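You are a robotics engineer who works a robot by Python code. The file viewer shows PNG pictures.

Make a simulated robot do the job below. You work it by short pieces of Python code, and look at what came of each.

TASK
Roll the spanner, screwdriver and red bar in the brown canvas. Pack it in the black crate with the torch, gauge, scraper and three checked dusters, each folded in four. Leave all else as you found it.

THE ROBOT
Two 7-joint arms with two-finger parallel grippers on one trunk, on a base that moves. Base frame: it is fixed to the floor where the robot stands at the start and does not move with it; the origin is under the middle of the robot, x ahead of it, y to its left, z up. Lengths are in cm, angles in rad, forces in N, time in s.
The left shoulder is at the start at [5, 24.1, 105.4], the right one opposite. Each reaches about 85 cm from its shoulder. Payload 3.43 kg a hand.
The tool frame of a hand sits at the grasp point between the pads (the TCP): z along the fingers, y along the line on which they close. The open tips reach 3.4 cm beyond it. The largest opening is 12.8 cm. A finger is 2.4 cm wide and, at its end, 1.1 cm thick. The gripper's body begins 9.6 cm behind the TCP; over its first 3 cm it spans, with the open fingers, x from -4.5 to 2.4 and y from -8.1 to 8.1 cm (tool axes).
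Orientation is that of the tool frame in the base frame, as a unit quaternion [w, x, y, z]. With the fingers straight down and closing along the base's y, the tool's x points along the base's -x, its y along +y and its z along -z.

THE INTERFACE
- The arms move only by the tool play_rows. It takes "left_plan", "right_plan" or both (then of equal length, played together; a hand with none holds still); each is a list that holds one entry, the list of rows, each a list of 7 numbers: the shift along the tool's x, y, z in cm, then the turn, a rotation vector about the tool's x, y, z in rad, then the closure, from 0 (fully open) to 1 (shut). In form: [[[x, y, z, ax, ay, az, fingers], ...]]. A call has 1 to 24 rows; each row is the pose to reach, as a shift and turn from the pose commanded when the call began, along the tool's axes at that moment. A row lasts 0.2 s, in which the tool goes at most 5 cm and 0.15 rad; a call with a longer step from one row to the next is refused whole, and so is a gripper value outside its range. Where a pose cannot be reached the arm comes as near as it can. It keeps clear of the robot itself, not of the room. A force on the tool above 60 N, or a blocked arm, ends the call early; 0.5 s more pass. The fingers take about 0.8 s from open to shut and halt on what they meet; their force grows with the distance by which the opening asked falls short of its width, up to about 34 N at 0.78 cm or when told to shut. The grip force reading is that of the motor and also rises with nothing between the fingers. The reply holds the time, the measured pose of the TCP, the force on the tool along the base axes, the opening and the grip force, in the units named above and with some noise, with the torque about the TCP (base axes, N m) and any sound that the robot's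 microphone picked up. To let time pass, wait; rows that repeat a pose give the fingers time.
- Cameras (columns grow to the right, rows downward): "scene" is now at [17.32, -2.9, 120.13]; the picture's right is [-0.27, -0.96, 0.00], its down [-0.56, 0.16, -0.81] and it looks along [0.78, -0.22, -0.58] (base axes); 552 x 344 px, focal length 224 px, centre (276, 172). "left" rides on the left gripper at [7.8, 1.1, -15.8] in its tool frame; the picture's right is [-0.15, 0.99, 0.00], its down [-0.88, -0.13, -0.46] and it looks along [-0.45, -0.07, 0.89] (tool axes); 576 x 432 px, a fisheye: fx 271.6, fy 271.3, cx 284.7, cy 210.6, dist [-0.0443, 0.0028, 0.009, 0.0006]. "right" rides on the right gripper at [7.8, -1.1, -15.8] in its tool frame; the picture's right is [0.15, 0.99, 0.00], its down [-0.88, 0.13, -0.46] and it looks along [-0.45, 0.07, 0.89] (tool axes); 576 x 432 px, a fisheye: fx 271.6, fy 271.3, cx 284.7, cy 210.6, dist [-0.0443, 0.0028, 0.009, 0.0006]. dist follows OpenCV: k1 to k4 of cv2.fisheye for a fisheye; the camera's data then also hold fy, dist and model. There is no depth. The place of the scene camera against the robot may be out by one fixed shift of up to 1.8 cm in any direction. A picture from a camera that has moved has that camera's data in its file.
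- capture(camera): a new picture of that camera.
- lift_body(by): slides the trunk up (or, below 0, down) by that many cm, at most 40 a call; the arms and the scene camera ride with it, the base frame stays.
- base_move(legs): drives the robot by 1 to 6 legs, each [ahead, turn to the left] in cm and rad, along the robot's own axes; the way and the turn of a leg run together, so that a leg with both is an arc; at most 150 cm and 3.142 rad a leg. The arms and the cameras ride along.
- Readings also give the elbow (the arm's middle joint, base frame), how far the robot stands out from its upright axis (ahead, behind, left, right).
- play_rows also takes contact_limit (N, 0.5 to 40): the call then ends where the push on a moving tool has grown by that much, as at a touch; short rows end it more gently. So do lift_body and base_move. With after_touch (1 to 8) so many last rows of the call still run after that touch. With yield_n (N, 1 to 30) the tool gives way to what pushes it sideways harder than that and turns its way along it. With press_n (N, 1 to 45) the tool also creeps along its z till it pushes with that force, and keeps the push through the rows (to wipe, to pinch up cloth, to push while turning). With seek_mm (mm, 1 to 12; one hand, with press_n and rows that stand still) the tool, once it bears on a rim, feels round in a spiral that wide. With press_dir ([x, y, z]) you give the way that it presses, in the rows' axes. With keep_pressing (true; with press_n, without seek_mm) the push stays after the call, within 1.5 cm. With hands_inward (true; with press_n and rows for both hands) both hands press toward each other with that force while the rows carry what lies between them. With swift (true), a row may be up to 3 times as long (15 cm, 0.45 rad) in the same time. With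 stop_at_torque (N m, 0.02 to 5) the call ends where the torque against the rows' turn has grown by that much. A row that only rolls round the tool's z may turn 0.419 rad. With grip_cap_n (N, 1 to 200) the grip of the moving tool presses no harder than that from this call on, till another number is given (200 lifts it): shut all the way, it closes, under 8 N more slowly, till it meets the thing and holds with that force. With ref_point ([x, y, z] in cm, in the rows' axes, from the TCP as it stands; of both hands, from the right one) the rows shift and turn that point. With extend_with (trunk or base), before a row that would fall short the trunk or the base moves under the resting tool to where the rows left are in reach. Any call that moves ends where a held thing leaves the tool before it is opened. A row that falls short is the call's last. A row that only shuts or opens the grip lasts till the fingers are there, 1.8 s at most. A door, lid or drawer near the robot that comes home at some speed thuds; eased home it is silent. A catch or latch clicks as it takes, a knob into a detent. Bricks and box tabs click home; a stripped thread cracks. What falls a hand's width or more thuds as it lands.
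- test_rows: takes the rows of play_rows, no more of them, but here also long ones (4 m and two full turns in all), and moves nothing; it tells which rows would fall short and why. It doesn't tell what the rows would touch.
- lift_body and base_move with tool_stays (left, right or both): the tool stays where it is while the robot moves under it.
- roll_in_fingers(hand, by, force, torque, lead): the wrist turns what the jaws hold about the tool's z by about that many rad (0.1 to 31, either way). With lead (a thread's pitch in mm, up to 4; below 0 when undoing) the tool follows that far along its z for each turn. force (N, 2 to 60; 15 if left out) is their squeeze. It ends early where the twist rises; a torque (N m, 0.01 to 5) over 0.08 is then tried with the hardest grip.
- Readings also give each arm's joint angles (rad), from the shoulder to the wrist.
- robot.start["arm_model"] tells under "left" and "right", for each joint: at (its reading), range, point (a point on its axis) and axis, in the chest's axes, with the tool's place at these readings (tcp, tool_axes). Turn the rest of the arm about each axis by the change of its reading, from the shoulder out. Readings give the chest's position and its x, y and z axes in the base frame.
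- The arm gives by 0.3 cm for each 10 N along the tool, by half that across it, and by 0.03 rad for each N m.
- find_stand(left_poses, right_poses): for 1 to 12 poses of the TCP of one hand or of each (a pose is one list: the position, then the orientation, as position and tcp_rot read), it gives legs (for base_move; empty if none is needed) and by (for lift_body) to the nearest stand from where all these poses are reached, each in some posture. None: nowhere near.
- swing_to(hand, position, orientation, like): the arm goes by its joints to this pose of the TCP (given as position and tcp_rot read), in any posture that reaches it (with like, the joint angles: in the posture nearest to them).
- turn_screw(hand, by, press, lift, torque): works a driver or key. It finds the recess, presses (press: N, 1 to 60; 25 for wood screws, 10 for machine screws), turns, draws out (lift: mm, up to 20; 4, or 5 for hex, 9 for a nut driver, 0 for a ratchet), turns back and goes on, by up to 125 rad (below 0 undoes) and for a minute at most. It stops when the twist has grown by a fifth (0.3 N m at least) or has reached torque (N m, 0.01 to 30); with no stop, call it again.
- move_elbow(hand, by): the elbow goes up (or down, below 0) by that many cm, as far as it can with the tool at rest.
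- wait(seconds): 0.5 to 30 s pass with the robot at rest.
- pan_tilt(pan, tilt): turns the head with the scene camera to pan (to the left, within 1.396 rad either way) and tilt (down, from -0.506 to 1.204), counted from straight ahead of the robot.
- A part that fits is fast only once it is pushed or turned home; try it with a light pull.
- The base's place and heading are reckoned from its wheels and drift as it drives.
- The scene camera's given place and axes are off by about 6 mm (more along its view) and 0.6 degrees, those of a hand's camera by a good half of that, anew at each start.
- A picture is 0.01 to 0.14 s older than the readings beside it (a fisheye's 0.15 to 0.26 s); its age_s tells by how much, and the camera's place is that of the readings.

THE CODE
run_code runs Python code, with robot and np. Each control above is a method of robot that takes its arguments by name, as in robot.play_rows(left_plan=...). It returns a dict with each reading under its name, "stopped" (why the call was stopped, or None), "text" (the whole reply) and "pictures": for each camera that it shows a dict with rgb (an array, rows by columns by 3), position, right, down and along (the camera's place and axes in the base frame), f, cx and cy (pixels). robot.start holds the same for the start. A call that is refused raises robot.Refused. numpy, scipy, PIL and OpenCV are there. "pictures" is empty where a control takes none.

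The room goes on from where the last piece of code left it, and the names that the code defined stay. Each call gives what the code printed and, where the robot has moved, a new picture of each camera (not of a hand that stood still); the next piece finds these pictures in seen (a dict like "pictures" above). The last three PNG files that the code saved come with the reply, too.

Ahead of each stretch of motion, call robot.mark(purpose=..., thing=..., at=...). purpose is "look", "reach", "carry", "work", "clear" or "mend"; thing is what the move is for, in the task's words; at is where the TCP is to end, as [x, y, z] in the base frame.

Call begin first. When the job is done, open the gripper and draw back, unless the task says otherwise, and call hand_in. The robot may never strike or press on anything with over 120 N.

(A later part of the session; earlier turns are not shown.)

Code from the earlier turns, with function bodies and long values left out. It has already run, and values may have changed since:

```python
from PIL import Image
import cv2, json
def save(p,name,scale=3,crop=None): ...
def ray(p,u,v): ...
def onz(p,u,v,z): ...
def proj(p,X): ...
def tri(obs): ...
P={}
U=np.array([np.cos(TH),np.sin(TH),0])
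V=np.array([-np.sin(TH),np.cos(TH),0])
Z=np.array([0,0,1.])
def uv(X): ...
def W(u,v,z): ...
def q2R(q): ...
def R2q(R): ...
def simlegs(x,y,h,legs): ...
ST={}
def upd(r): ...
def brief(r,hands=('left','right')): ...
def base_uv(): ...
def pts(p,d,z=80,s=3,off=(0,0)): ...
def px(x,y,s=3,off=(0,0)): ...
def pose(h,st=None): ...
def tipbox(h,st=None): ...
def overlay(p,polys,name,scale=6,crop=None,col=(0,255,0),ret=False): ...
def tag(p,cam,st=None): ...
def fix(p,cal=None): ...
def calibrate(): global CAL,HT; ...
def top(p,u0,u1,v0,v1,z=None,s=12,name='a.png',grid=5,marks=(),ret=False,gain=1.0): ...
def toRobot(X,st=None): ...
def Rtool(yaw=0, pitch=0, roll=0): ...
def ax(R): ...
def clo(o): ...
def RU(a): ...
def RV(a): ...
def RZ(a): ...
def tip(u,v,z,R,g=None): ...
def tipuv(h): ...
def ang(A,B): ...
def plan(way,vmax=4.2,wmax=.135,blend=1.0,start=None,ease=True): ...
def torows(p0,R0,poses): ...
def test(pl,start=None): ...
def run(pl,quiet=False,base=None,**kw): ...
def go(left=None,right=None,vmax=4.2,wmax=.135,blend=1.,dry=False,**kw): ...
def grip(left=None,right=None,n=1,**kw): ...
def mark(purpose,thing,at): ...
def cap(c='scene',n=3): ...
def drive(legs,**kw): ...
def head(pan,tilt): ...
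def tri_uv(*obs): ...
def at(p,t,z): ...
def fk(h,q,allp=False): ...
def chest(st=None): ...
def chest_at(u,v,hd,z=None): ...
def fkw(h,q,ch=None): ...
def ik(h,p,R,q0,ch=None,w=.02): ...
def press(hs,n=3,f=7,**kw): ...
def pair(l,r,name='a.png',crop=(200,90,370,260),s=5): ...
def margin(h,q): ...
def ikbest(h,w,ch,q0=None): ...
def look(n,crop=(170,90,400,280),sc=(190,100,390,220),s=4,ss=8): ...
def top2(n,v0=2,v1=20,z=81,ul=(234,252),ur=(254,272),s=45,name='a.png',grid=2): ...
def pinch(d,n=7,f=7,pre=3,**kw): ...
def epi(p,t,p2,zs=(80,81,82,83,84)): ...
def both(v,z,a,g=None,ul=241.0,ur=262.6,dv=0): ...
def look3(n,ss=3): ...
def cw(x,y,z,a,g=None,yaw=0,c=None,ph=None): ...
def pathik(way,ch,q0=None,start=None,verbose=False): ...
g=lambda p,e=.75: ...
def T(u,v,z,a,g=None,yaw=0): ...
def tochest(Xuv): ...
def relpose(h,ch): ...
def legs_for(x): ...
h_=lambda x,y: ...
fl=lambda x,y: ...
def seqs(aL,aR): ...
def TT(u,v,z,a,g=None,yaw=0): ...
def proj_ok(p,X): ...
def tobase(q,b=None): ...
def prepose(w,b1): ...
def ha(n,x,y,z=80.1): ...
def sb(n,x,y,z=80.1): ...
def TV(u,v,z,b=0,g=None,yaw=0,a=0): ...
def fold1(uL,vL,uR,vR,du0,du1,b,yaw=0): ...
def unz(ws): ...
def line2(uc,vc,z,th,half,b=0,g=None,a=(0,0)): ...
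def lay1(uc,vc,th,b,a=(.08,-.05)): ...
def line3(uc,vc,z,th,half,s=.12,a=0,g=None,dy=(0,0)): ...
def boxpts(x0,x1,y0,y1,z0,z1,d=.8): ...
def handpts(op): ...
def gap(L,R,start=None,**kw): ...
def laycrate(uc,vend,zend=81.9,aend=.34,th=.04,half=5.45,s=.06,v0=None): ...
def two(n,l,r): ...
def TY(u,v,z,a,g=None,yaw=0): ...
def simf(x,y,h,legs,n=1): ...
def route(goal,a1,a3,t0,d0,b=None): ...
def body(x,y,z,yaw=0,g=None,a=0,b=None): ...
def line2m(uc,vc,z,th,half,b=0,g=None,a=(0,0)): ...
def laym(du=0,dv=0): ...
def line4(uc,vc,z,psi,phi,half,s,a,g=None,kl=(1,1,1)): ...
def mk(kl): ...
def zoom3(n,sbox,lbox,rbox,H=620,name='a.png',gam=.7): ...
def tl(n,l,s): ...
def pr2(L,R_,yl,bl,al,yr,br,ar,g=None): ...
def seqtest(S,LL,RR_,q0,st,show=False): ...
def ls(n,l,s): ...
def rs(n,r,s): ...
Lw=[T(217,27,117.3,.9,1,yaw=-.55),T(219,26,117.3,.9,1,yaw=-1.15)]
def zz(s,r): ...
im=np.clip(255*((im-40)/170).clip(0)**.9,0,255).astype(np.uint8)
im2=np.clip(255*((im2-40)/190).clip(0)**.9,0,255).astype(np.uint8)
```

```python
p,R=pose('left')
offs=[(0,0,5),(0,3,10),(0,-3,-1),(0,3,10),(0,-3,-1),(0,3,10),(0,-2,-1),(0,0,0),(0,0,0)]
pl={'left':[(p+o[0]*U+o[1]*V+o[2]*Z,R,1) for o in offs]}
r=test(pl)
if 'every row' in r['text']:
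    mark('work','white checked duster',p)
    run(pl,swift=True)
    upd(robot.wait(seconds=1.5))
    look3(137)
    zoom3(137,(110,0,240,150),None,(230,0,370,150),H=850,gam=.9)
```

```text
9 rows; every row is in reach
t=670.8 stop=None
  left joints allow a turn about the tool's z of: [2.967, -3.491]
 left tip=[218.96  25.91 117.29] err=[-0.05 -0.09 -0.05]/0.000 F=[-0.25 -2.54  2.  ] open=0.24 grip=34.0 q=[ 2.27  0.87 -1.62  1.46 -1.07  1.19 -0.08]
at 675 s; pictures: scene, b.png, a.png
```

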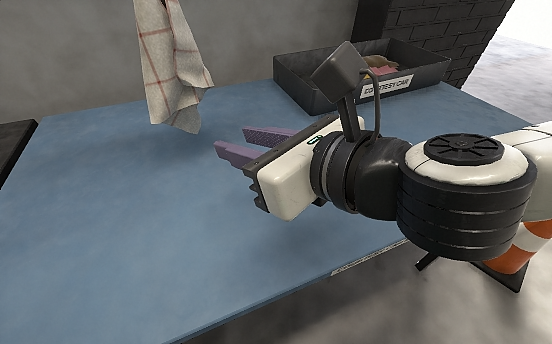

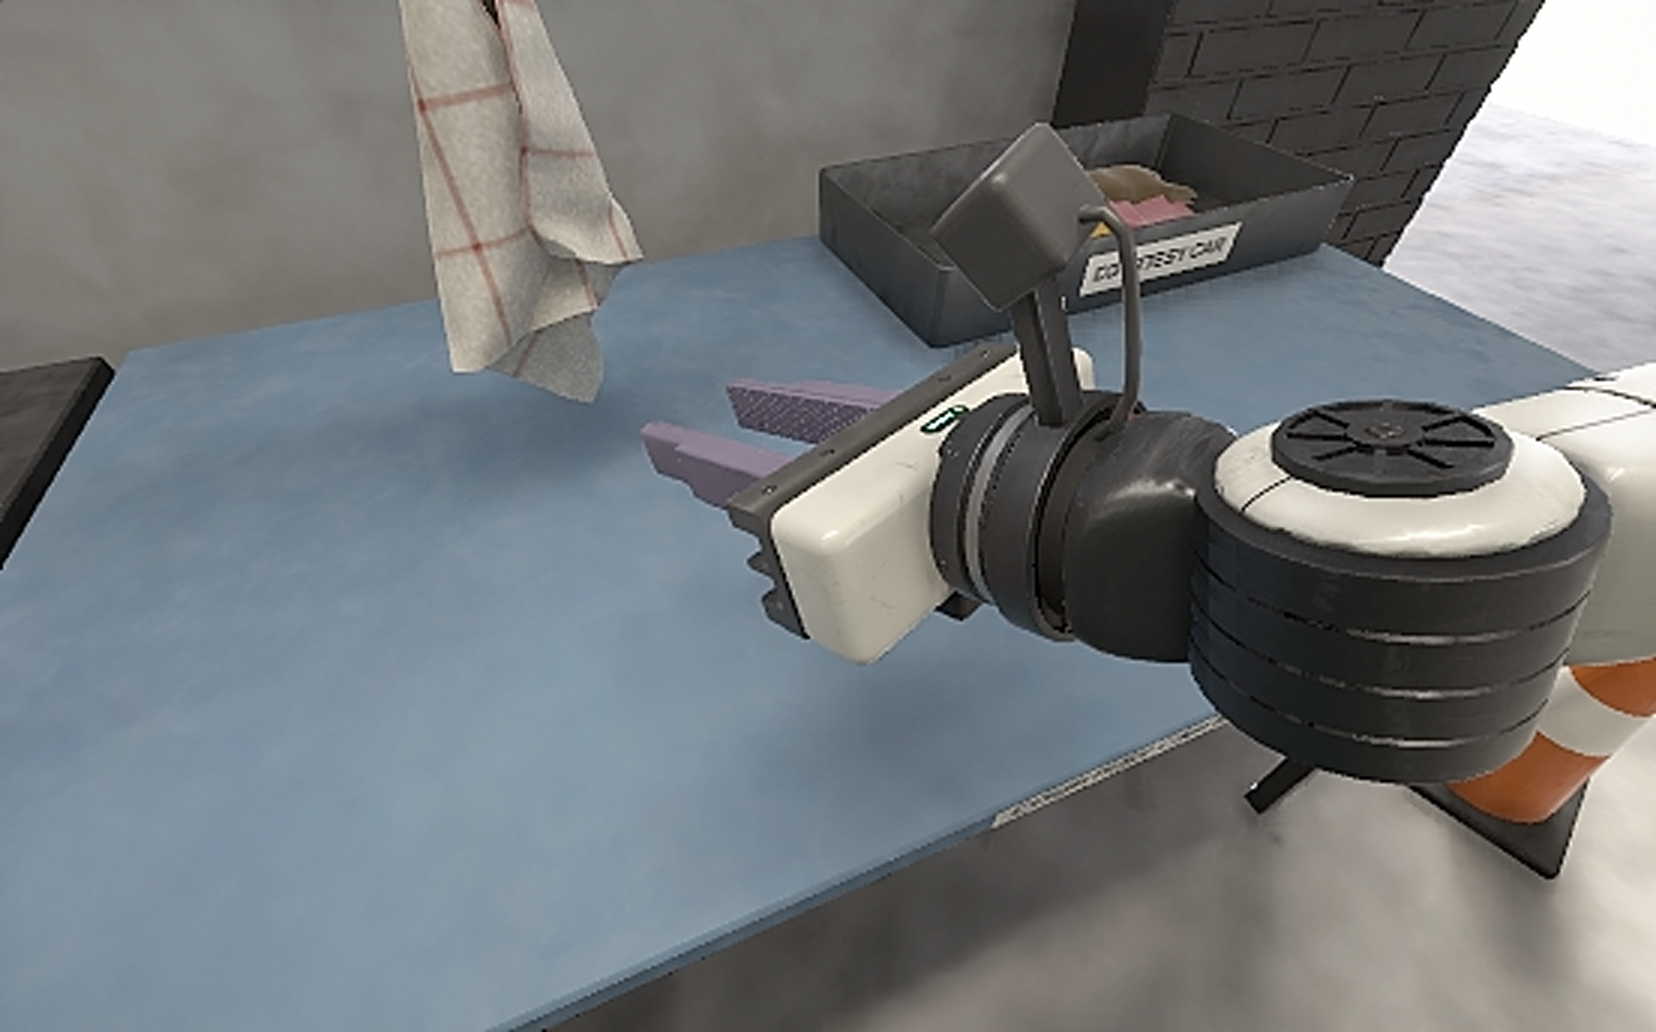

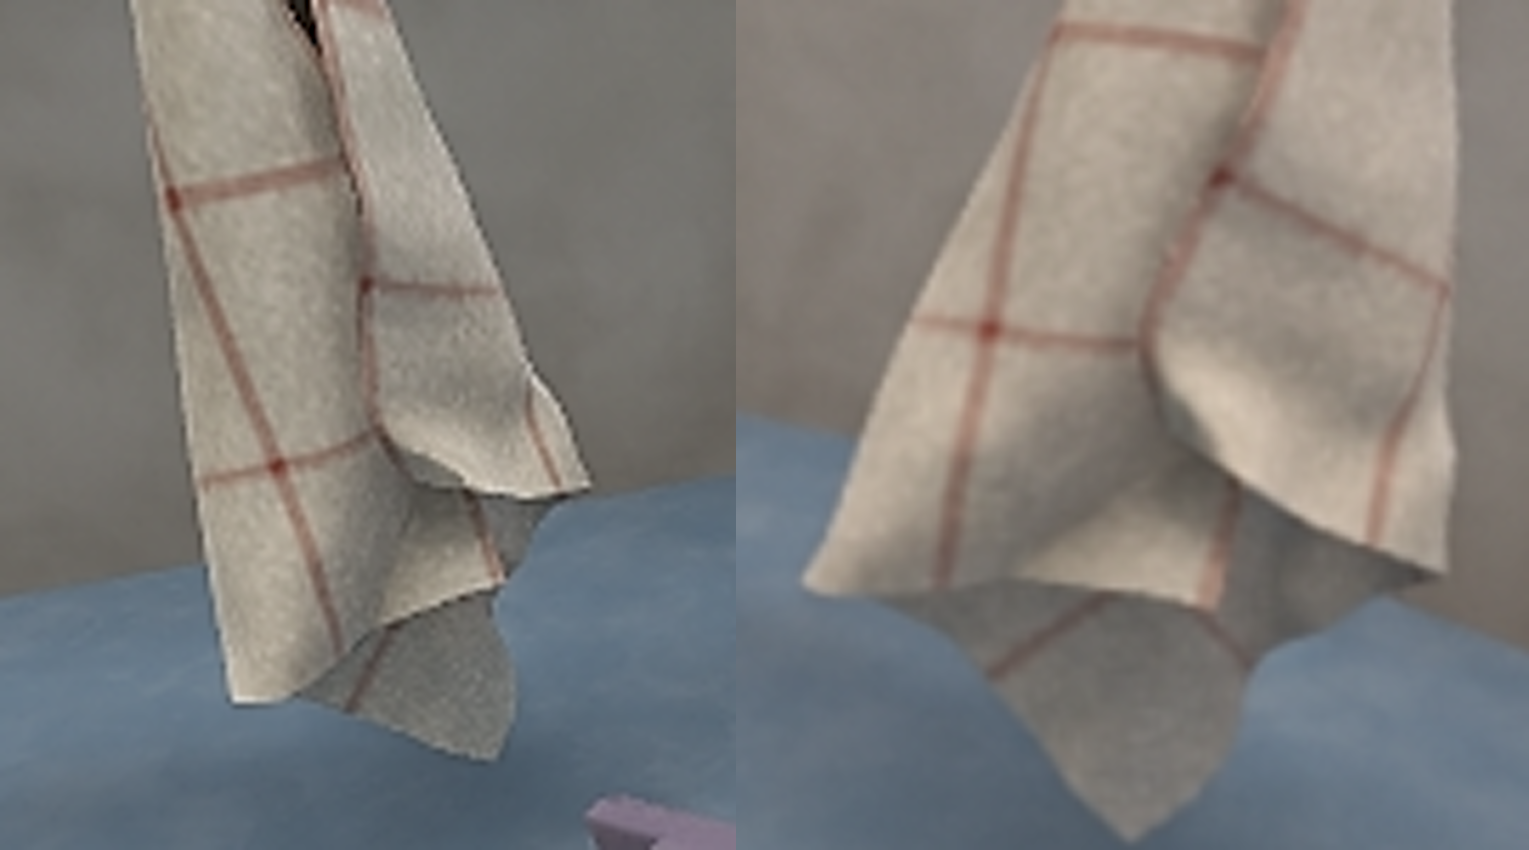

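```python
def zz(s,r): return tri_uv((P['s137'],(110+s[0]/5.667,s[1]/5.667)),(P['r137'],(230+(r[0]-736)/5.667,r[1]/5.667)))
for nm,s,r in(('D',(503,581),(1212,611)),('D edge',(385,625),(1005,578)),('D up',(474,495),(1232,505)),('L line end',(340,652),(943,585)),('L br',(232,700),(805,583)),('BC line',(556,488),(1377,545)),('BC fold',(590,488),(1447,573)),('fold near',(450,482),(1250,492)),('hem bend',(375,420),(1148,340)),('C',(495,760),(1135,842)),('C side',(497,615),(1250,665))): print(nm,zz(s,r))
```

```text
D (array([220.69,  23.33,  94.43]), array([0.06, 0.06]))
D edge (array([216.86,  21.14,  94.77]), array([0.08, 0.08]))
D up (array([220.5 ,  23.96,  96.92]), array([0.26, 0.26]))
L line end (array([215.29,  21.51,  93.95]), array([0.07, 0.07]))
L br (array([211.73,  21.67,  92.9 ]), array([0.09, 0.09]))
BC line (array([223.23,  26.12,  96.02]), array([0.04, 0.04]))
BC fold (array([224.59,  28.34,  94.96]), array([0.07, 0.07]))
fold near (array([219.87,  27.5 ,  95.94]), array([0.27, 0.27]))
hem bend (array([218.31,  23.2 , 100.09]), array([0.1, 0.1]))
C (array([218.64,  28.05,  84.48]), array([0.05, 0.05]))
C side (array([220.24,  29.63,  90.  ]), array([0.05, 0.05]))
at 675 s; pictures: none, as the robot has not moved
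```

```python
Lw=[T(216,22,117.3,.9,1,yaw=-1.45),T(214,17,117.3,.9,1,yaw=-1.8)]
Rw=[T(227,9.5,95.5,1.3,clo(3.4),yaw=.9),T(224,12,95.5,1.42,clo(3.4),yaw=1.35)]
print(gap(Lw,Rw).min());r=go(Lw,Rw,dry=True)
if 'every row' in r['text']:
    mark('reach','white checked duster',Rw[-1][0])
    go(Lw,Rw,vmax=2,wmax=.1)
    upd(robot.wait(seconds=1))
    look3(138)
```

```text
22.7
9 rows; every row is in reach
t=678.3 stop=None
  left joints allow a turn about the tool's z of: [2.443, -4.189]
  right joints allow a turn about the tool's z of: [2.094, -4.189]
 left tip=[214.02  17.   117.3 ] err=[ 0.01 -0.01 -0.  ]/0.005 F=[-0.68 -0.78  1.1 ] open=0.24 grip=34.1 q=[ 2.12  0.93 -1.43  1.29 -0.68  1.58 -0.72]
 right tip=[223.96  11.99  95.46] err=[-0.04 -0.   -0.03]/0.004 F=[-3.9   0.19  1.8 ] open=3.40 grip=0.0 q=[ 1.93  0.49 -2.31  1.54 -2.55 -0.92  1.04]
at 680 s; pictures: scene, right, left, b.png, a.png
```

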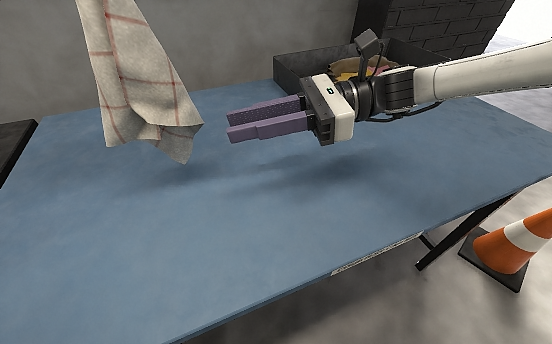

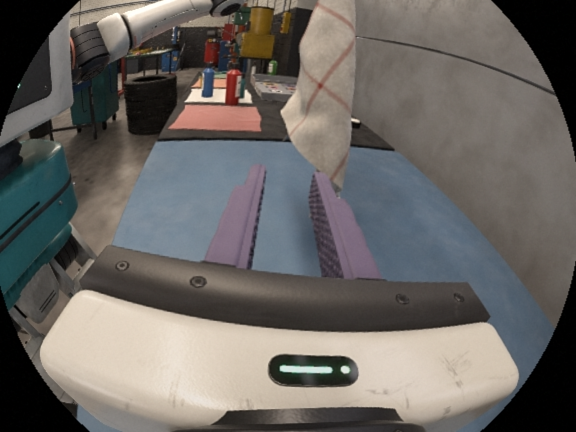

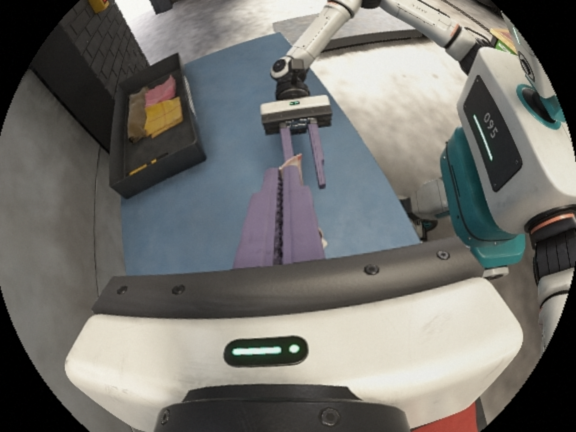

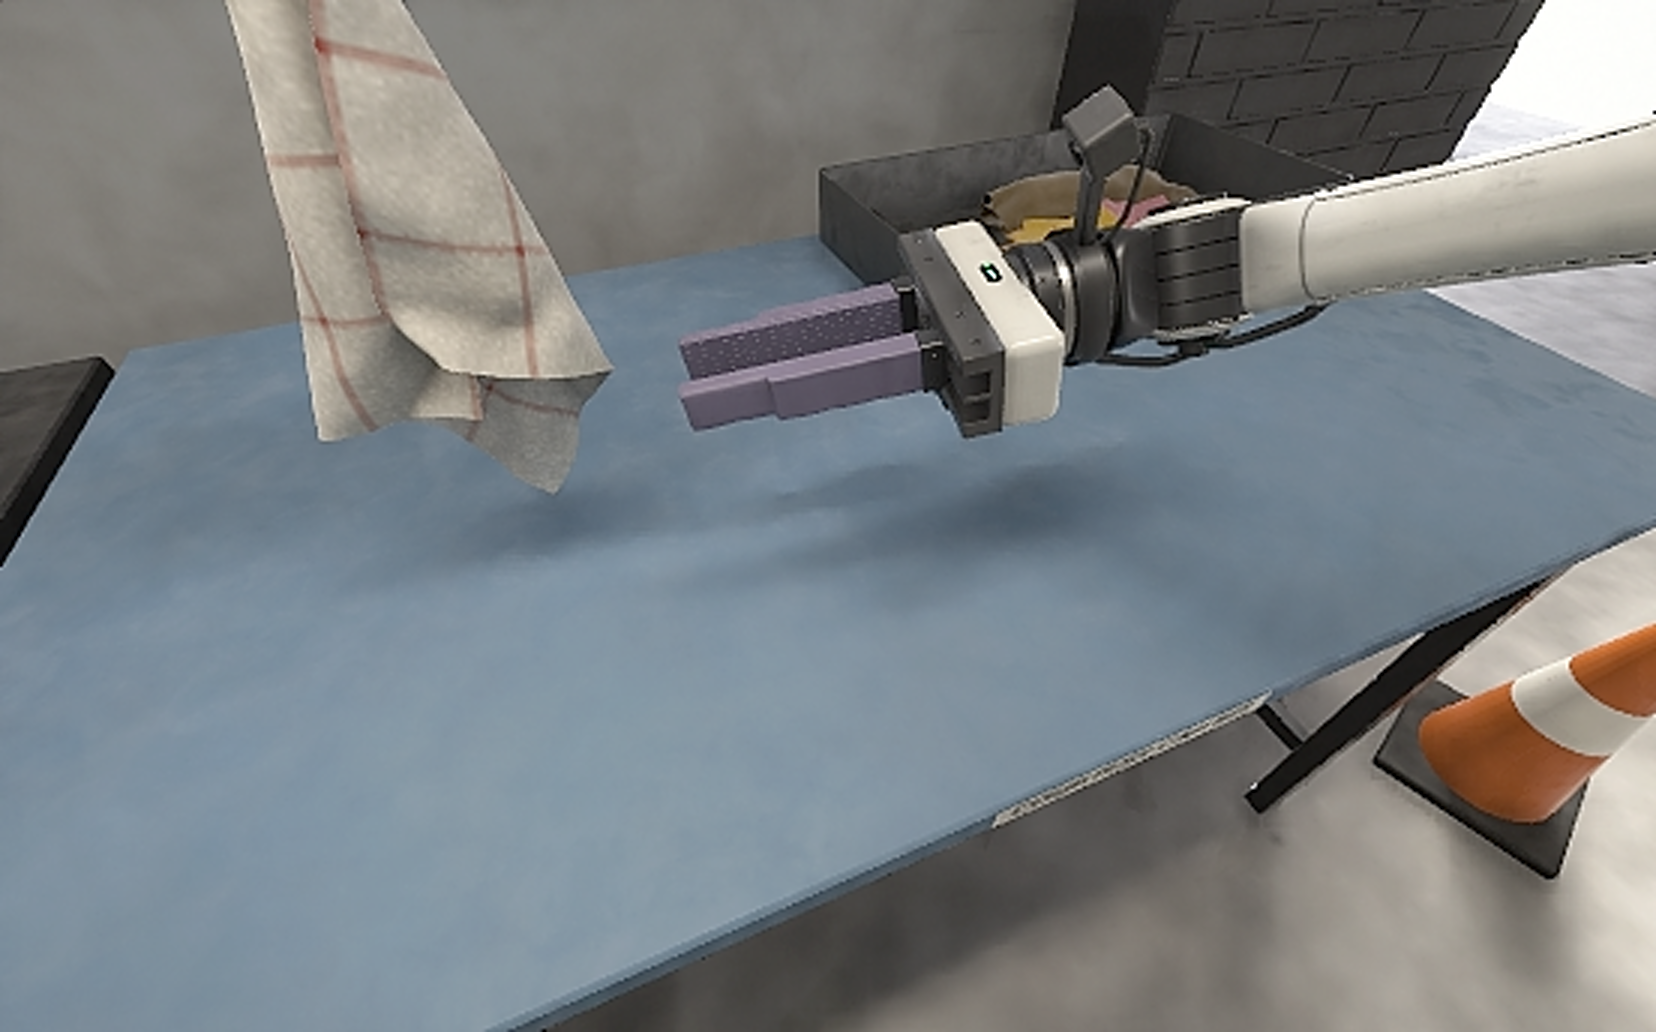

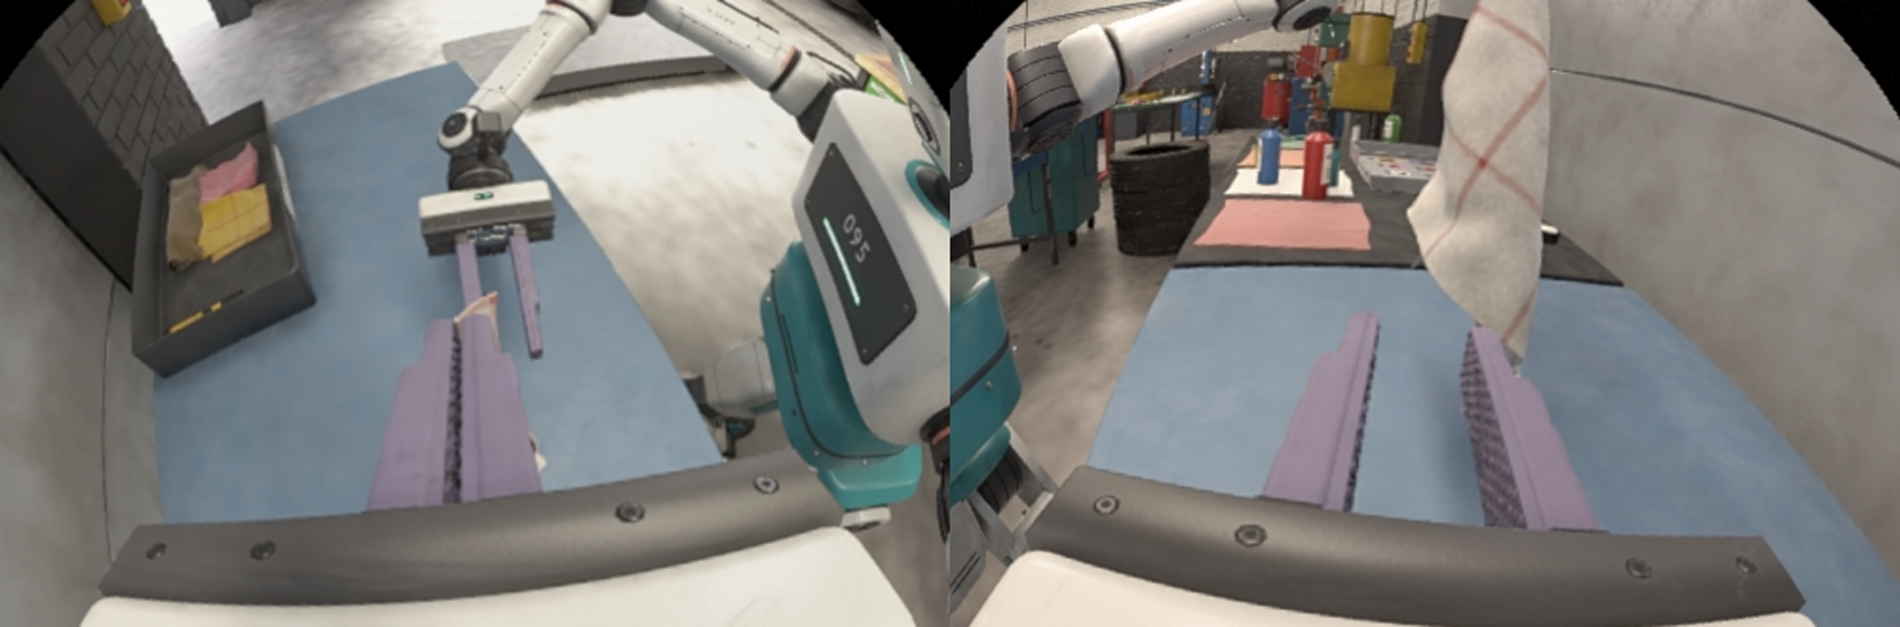

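```python
print('D',[sb(138,482,419,z) for z in(94,94.4,95)],'pred',np.array([214,17])+RZ(-.65)[:2,:2]@np.array([1.73,-2.58]))
print('D edge',sb(138,412,417,94.77),'pred',np.array([214,17])+RZ(-.65)[:2,:2]@np.array([-2.1,-4.77]))
print('fold',rs(138,(1518,372),(610,372)),'pred',np.array([214,17])+RZ(-.65)[:2,:2]@np.array([5.63,2.43]))
print('BCline',rs(138,(1420,256),(533,376)),'pred',np.array([214,17])+RZ(-.65)[:2,:2]@np.array([4.27,.21]))
print('cross',rs(138,(1483,163),(521,250)))
print('near',[sb(138,442,369,z) for z in (96,97,98)])
zoom3(138,(110,90,215,170),None,(260,70,360,210),H=800,gam=.9)
```

```text
D [array([213.48,  14.65,  94.  ]), array([213.6 ,  14.04,  94.4 ]), array([213.78,  13.13,  95.  ])] pred [213.82  13.9 ]
D edge [210.42  14.92  94.77] pred [209.44  14.47]
fold (array([220.5 ,  18.6 ,  92.35]), array([0.38, 0.38])) pred [219.95  15.53]
BCline (array([216.75,  13.32,  96.62]), array([0.07, 0.07])) pred [217.53  14.58]
cross (array([217.95,  15.25, 102.03]), array([0., 0.]))
near [array([212.28,  16.83,  96.  ]), array([212.67,  15.05,  97.  ]), array([213.07,  13.27,  98.  ])]
at 680 s; pictures: a.png
```

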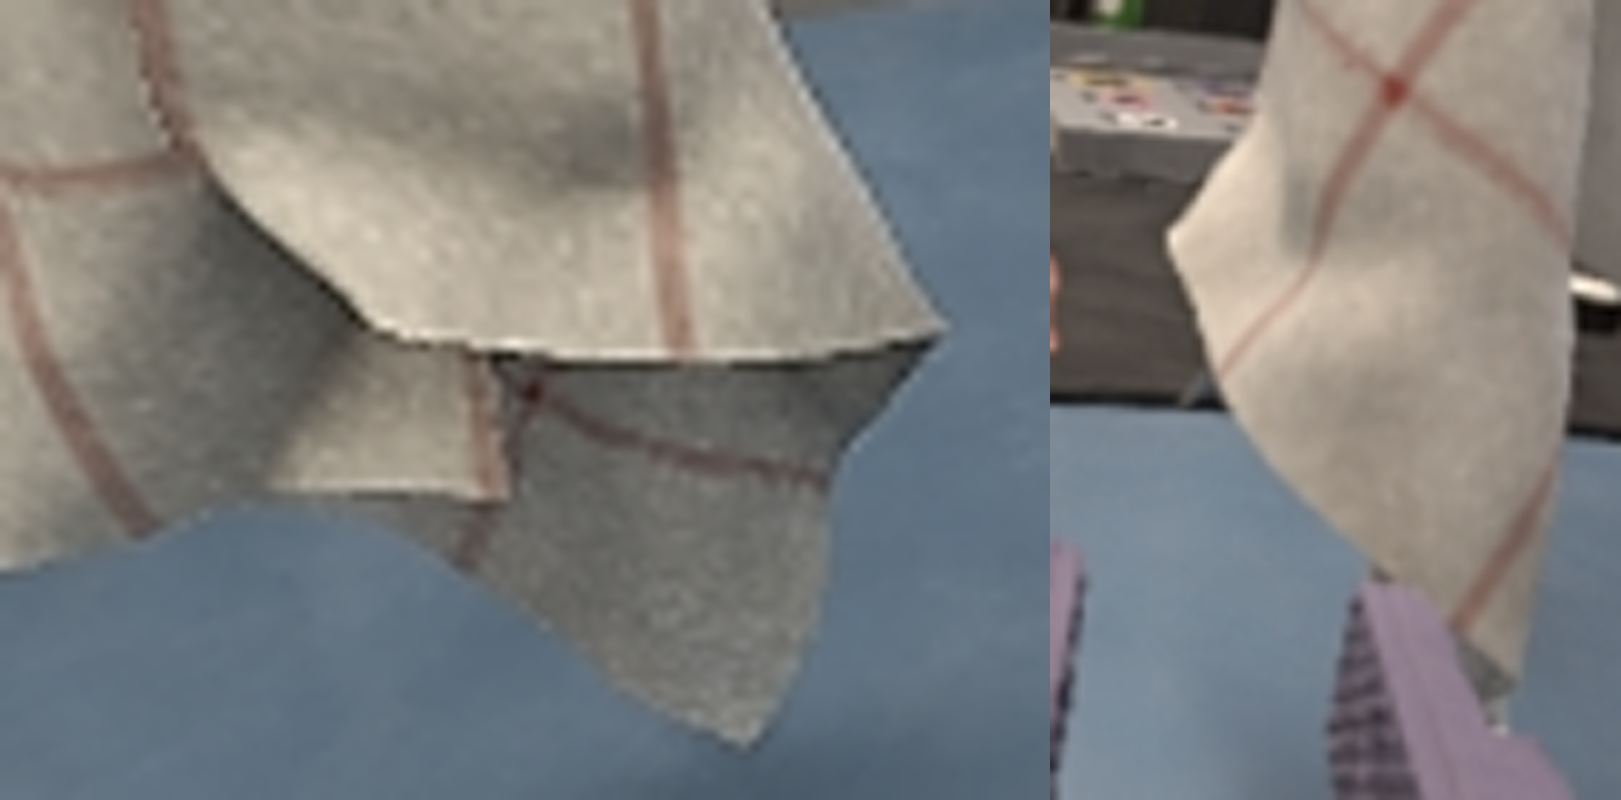

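```python
Rw=[T(220,11.4,94.3,1.62,clo(3.8),yaw=1.22),T(211.7,14.8,95.1,1.67,clo(3.8),yaw=1.22)]
r=go(None,Rw,dry=True)
if 'every row' in r['text']:
    mark('reach','white checked duster',Rw[-1][0])
    go(None,Rw,vmax=1.5,wmax=.08,blend=.6)
    look3(139)
    zoom3(139,(110,90,215,170),None,(230,110,350,240),H=800,gam=.9)
    print(uv(ST['right_elbow']) if 'right_elbow' in ST else [k for k in ST if 'elbow' in k])
```

```text
6 rows; every row is in reach
t=682.9 stop=None
  right joints allow a turn about the tool's z of: [2.618, -4.014]
 right tip=[211.73  14.77  95.09] err=[ 0.04 -0.02  0.02]/0.009 F=[-2.1  -0.65 -0.1 ] open=3.68 grip=0.1 q=[ 1.57  0.34 -1.97  1.58 -2.25 -0.61  0.62]
[256.55 -13.99 104.3 ]
at 684 s; pictures: scene, right, b.png, a.png
```

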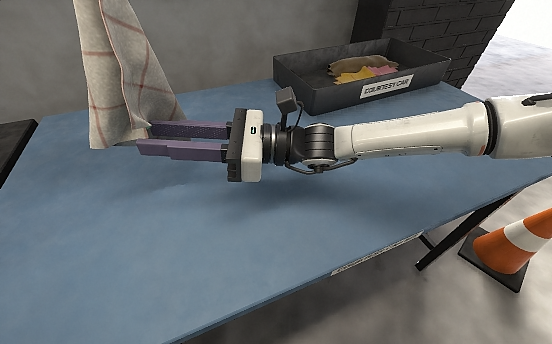

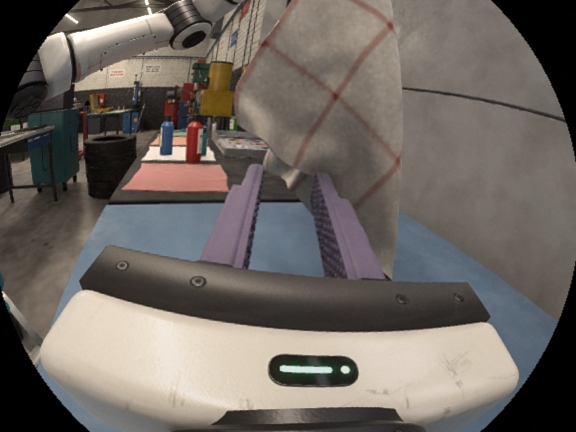

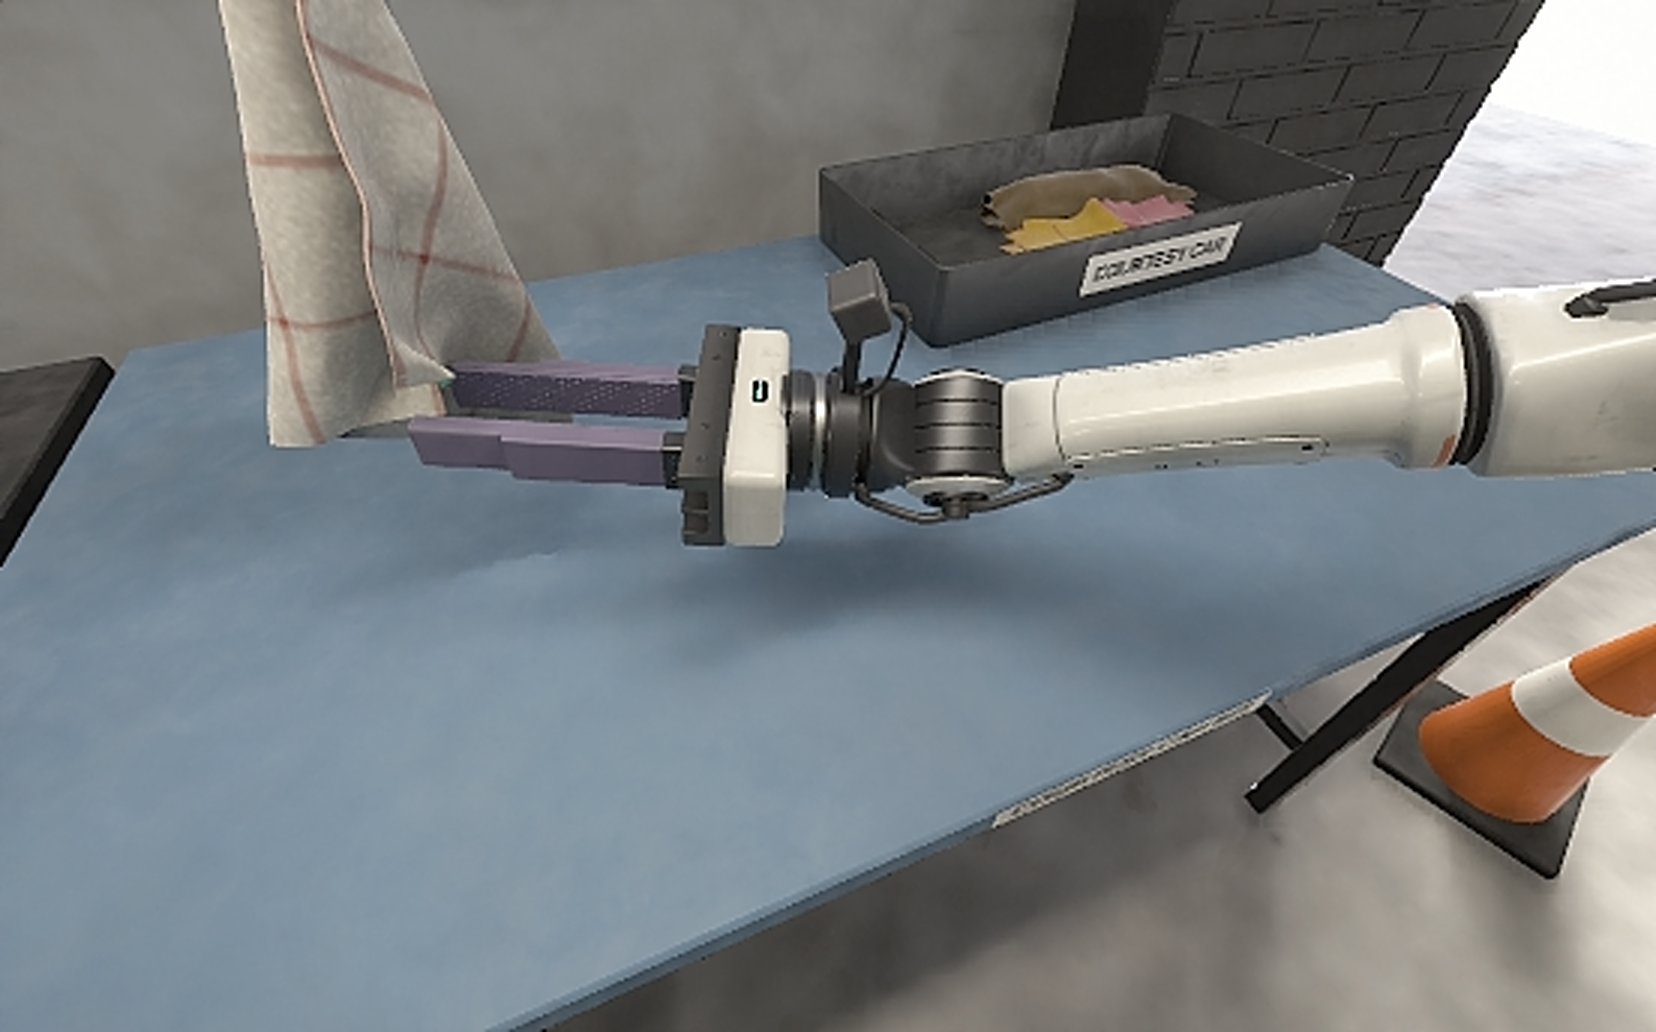

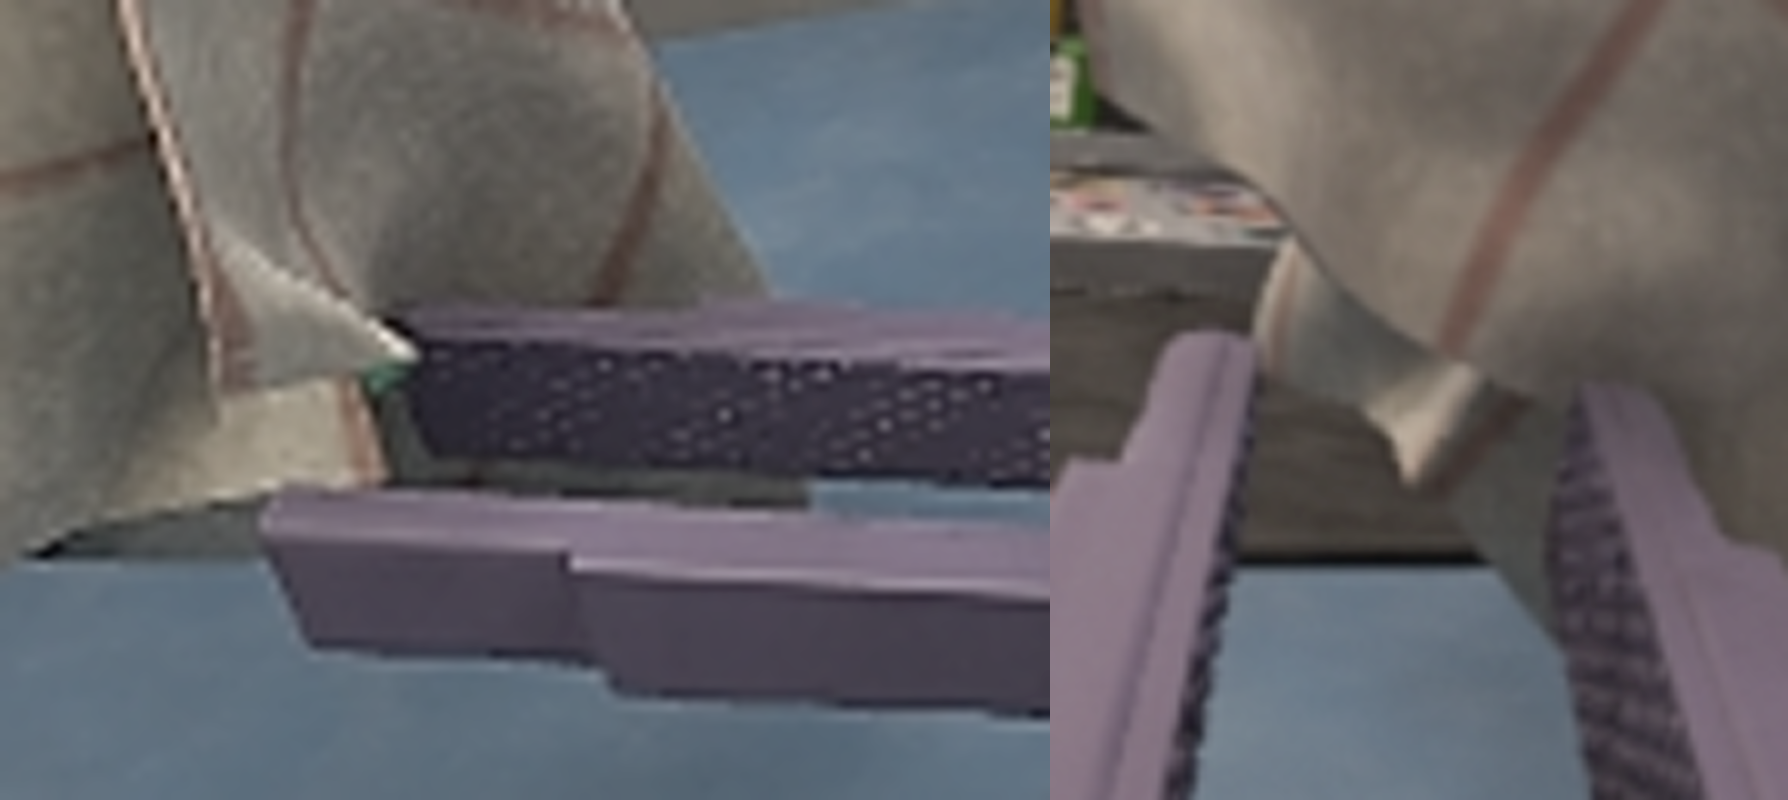

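```python
P['s139']=cap('scene',6);P['r139']=cap('right',6)
def zz(s,r):
    X,e=tri_uv((P['s139'],(110+s[0]/10-.45,90+s[1]/10-.45)),(P['r139'],(230+(r[0]-1050)/6.154-.42,110+r[1]/6.154-.42)));p,R=pose('right');return X,e,np.round((W(*X)-p)@R-[0,0,3.4],1)
for nm,s,r in(('hem end',(215,400),(1265,370)),('tip a',(420,358),(1405,482)),('tip b',(420,358),(1475,372)),('D a',(385,485),(1425,497)),('D b',(385,485),(1405,482)),('Dup',(345,380),(1515,400)),('line',(350,305),(1450,355))): print(nm,zz(s,r))
zoom3(139,(115,105,175,155),None,(250,140,330,210),H=780,gam=.8)
```

```text
hem end (array([210.68,  13.45,  96.42]), array([0.77, 0.77]), array([ 1.3, -1.6,  0.7]))
tip a (array([213.2 ,  14.42,  95.87]), array([0.8, 0.8]), array([ 0.9,  0.2, -1.4]))
tip b (array([213.14,  14.77,  96.51]), array([0.07, 0.07]), array([ 1.5,  0.5, -1.2]))
D a (array([211.87,  14.93,  94.51]), array([0.02, 0.02]), array([-0.6,  0.2, -0.1]))
D b (array([211.95,  14.6 ,  94.72]), array([0.02, 0.02]), array([-0.3, -0.1, -0.3]))
Dup (array([211.78,  15.98,  95.77]), array([0., 0.]), array([0.6, 1.1, 0.4]))
line (array([212.49,  14.95,  96.94]), array([0.53, 0.53]), array([ 1.9,  0.4, -0.5]))
at 684 s; pictures: a.png
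```

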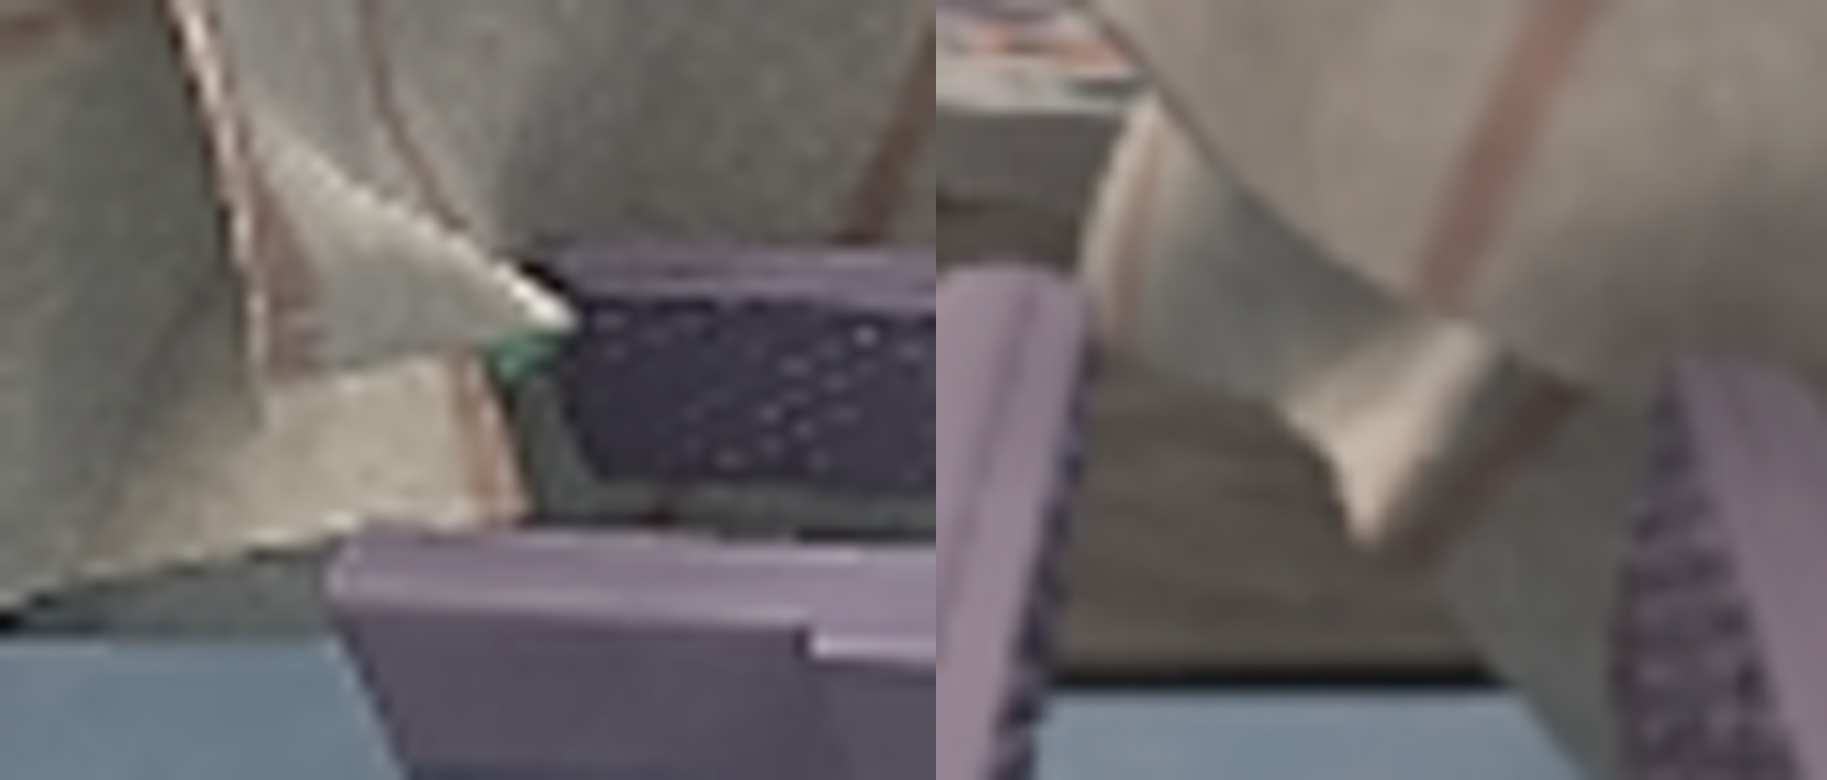

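```python
Rw=[T(211.5,14.7,94.7,1.67,clo(2.3),yaw=1.25),T(210.2,15.1,94.8,1.67,clo(2.2),yaw=1.3)]
go(None,Rw,vmax=.5,wmax=.05)
look3(140)
zoom3(140,(105,100,185,160),None,(240,130,340,220),H=750,gam=.8)
```

```text
t=685.0 stop=None
  right joints allow a turn about the tool's z of: [2.443, -4.014]
 right tip=[210.14  15.04  94.78] err=[-0.06 -0.06 -0.03]/0.007 F=[-2.55 -1.77  1.6 ] open=2.20 grip=0.1 q=[ 1.58  0.26 -2.01  1.47 -2.3  -0.72  0.7 ]
at 687 s; pictures: scene, right, b.png, a.png
```

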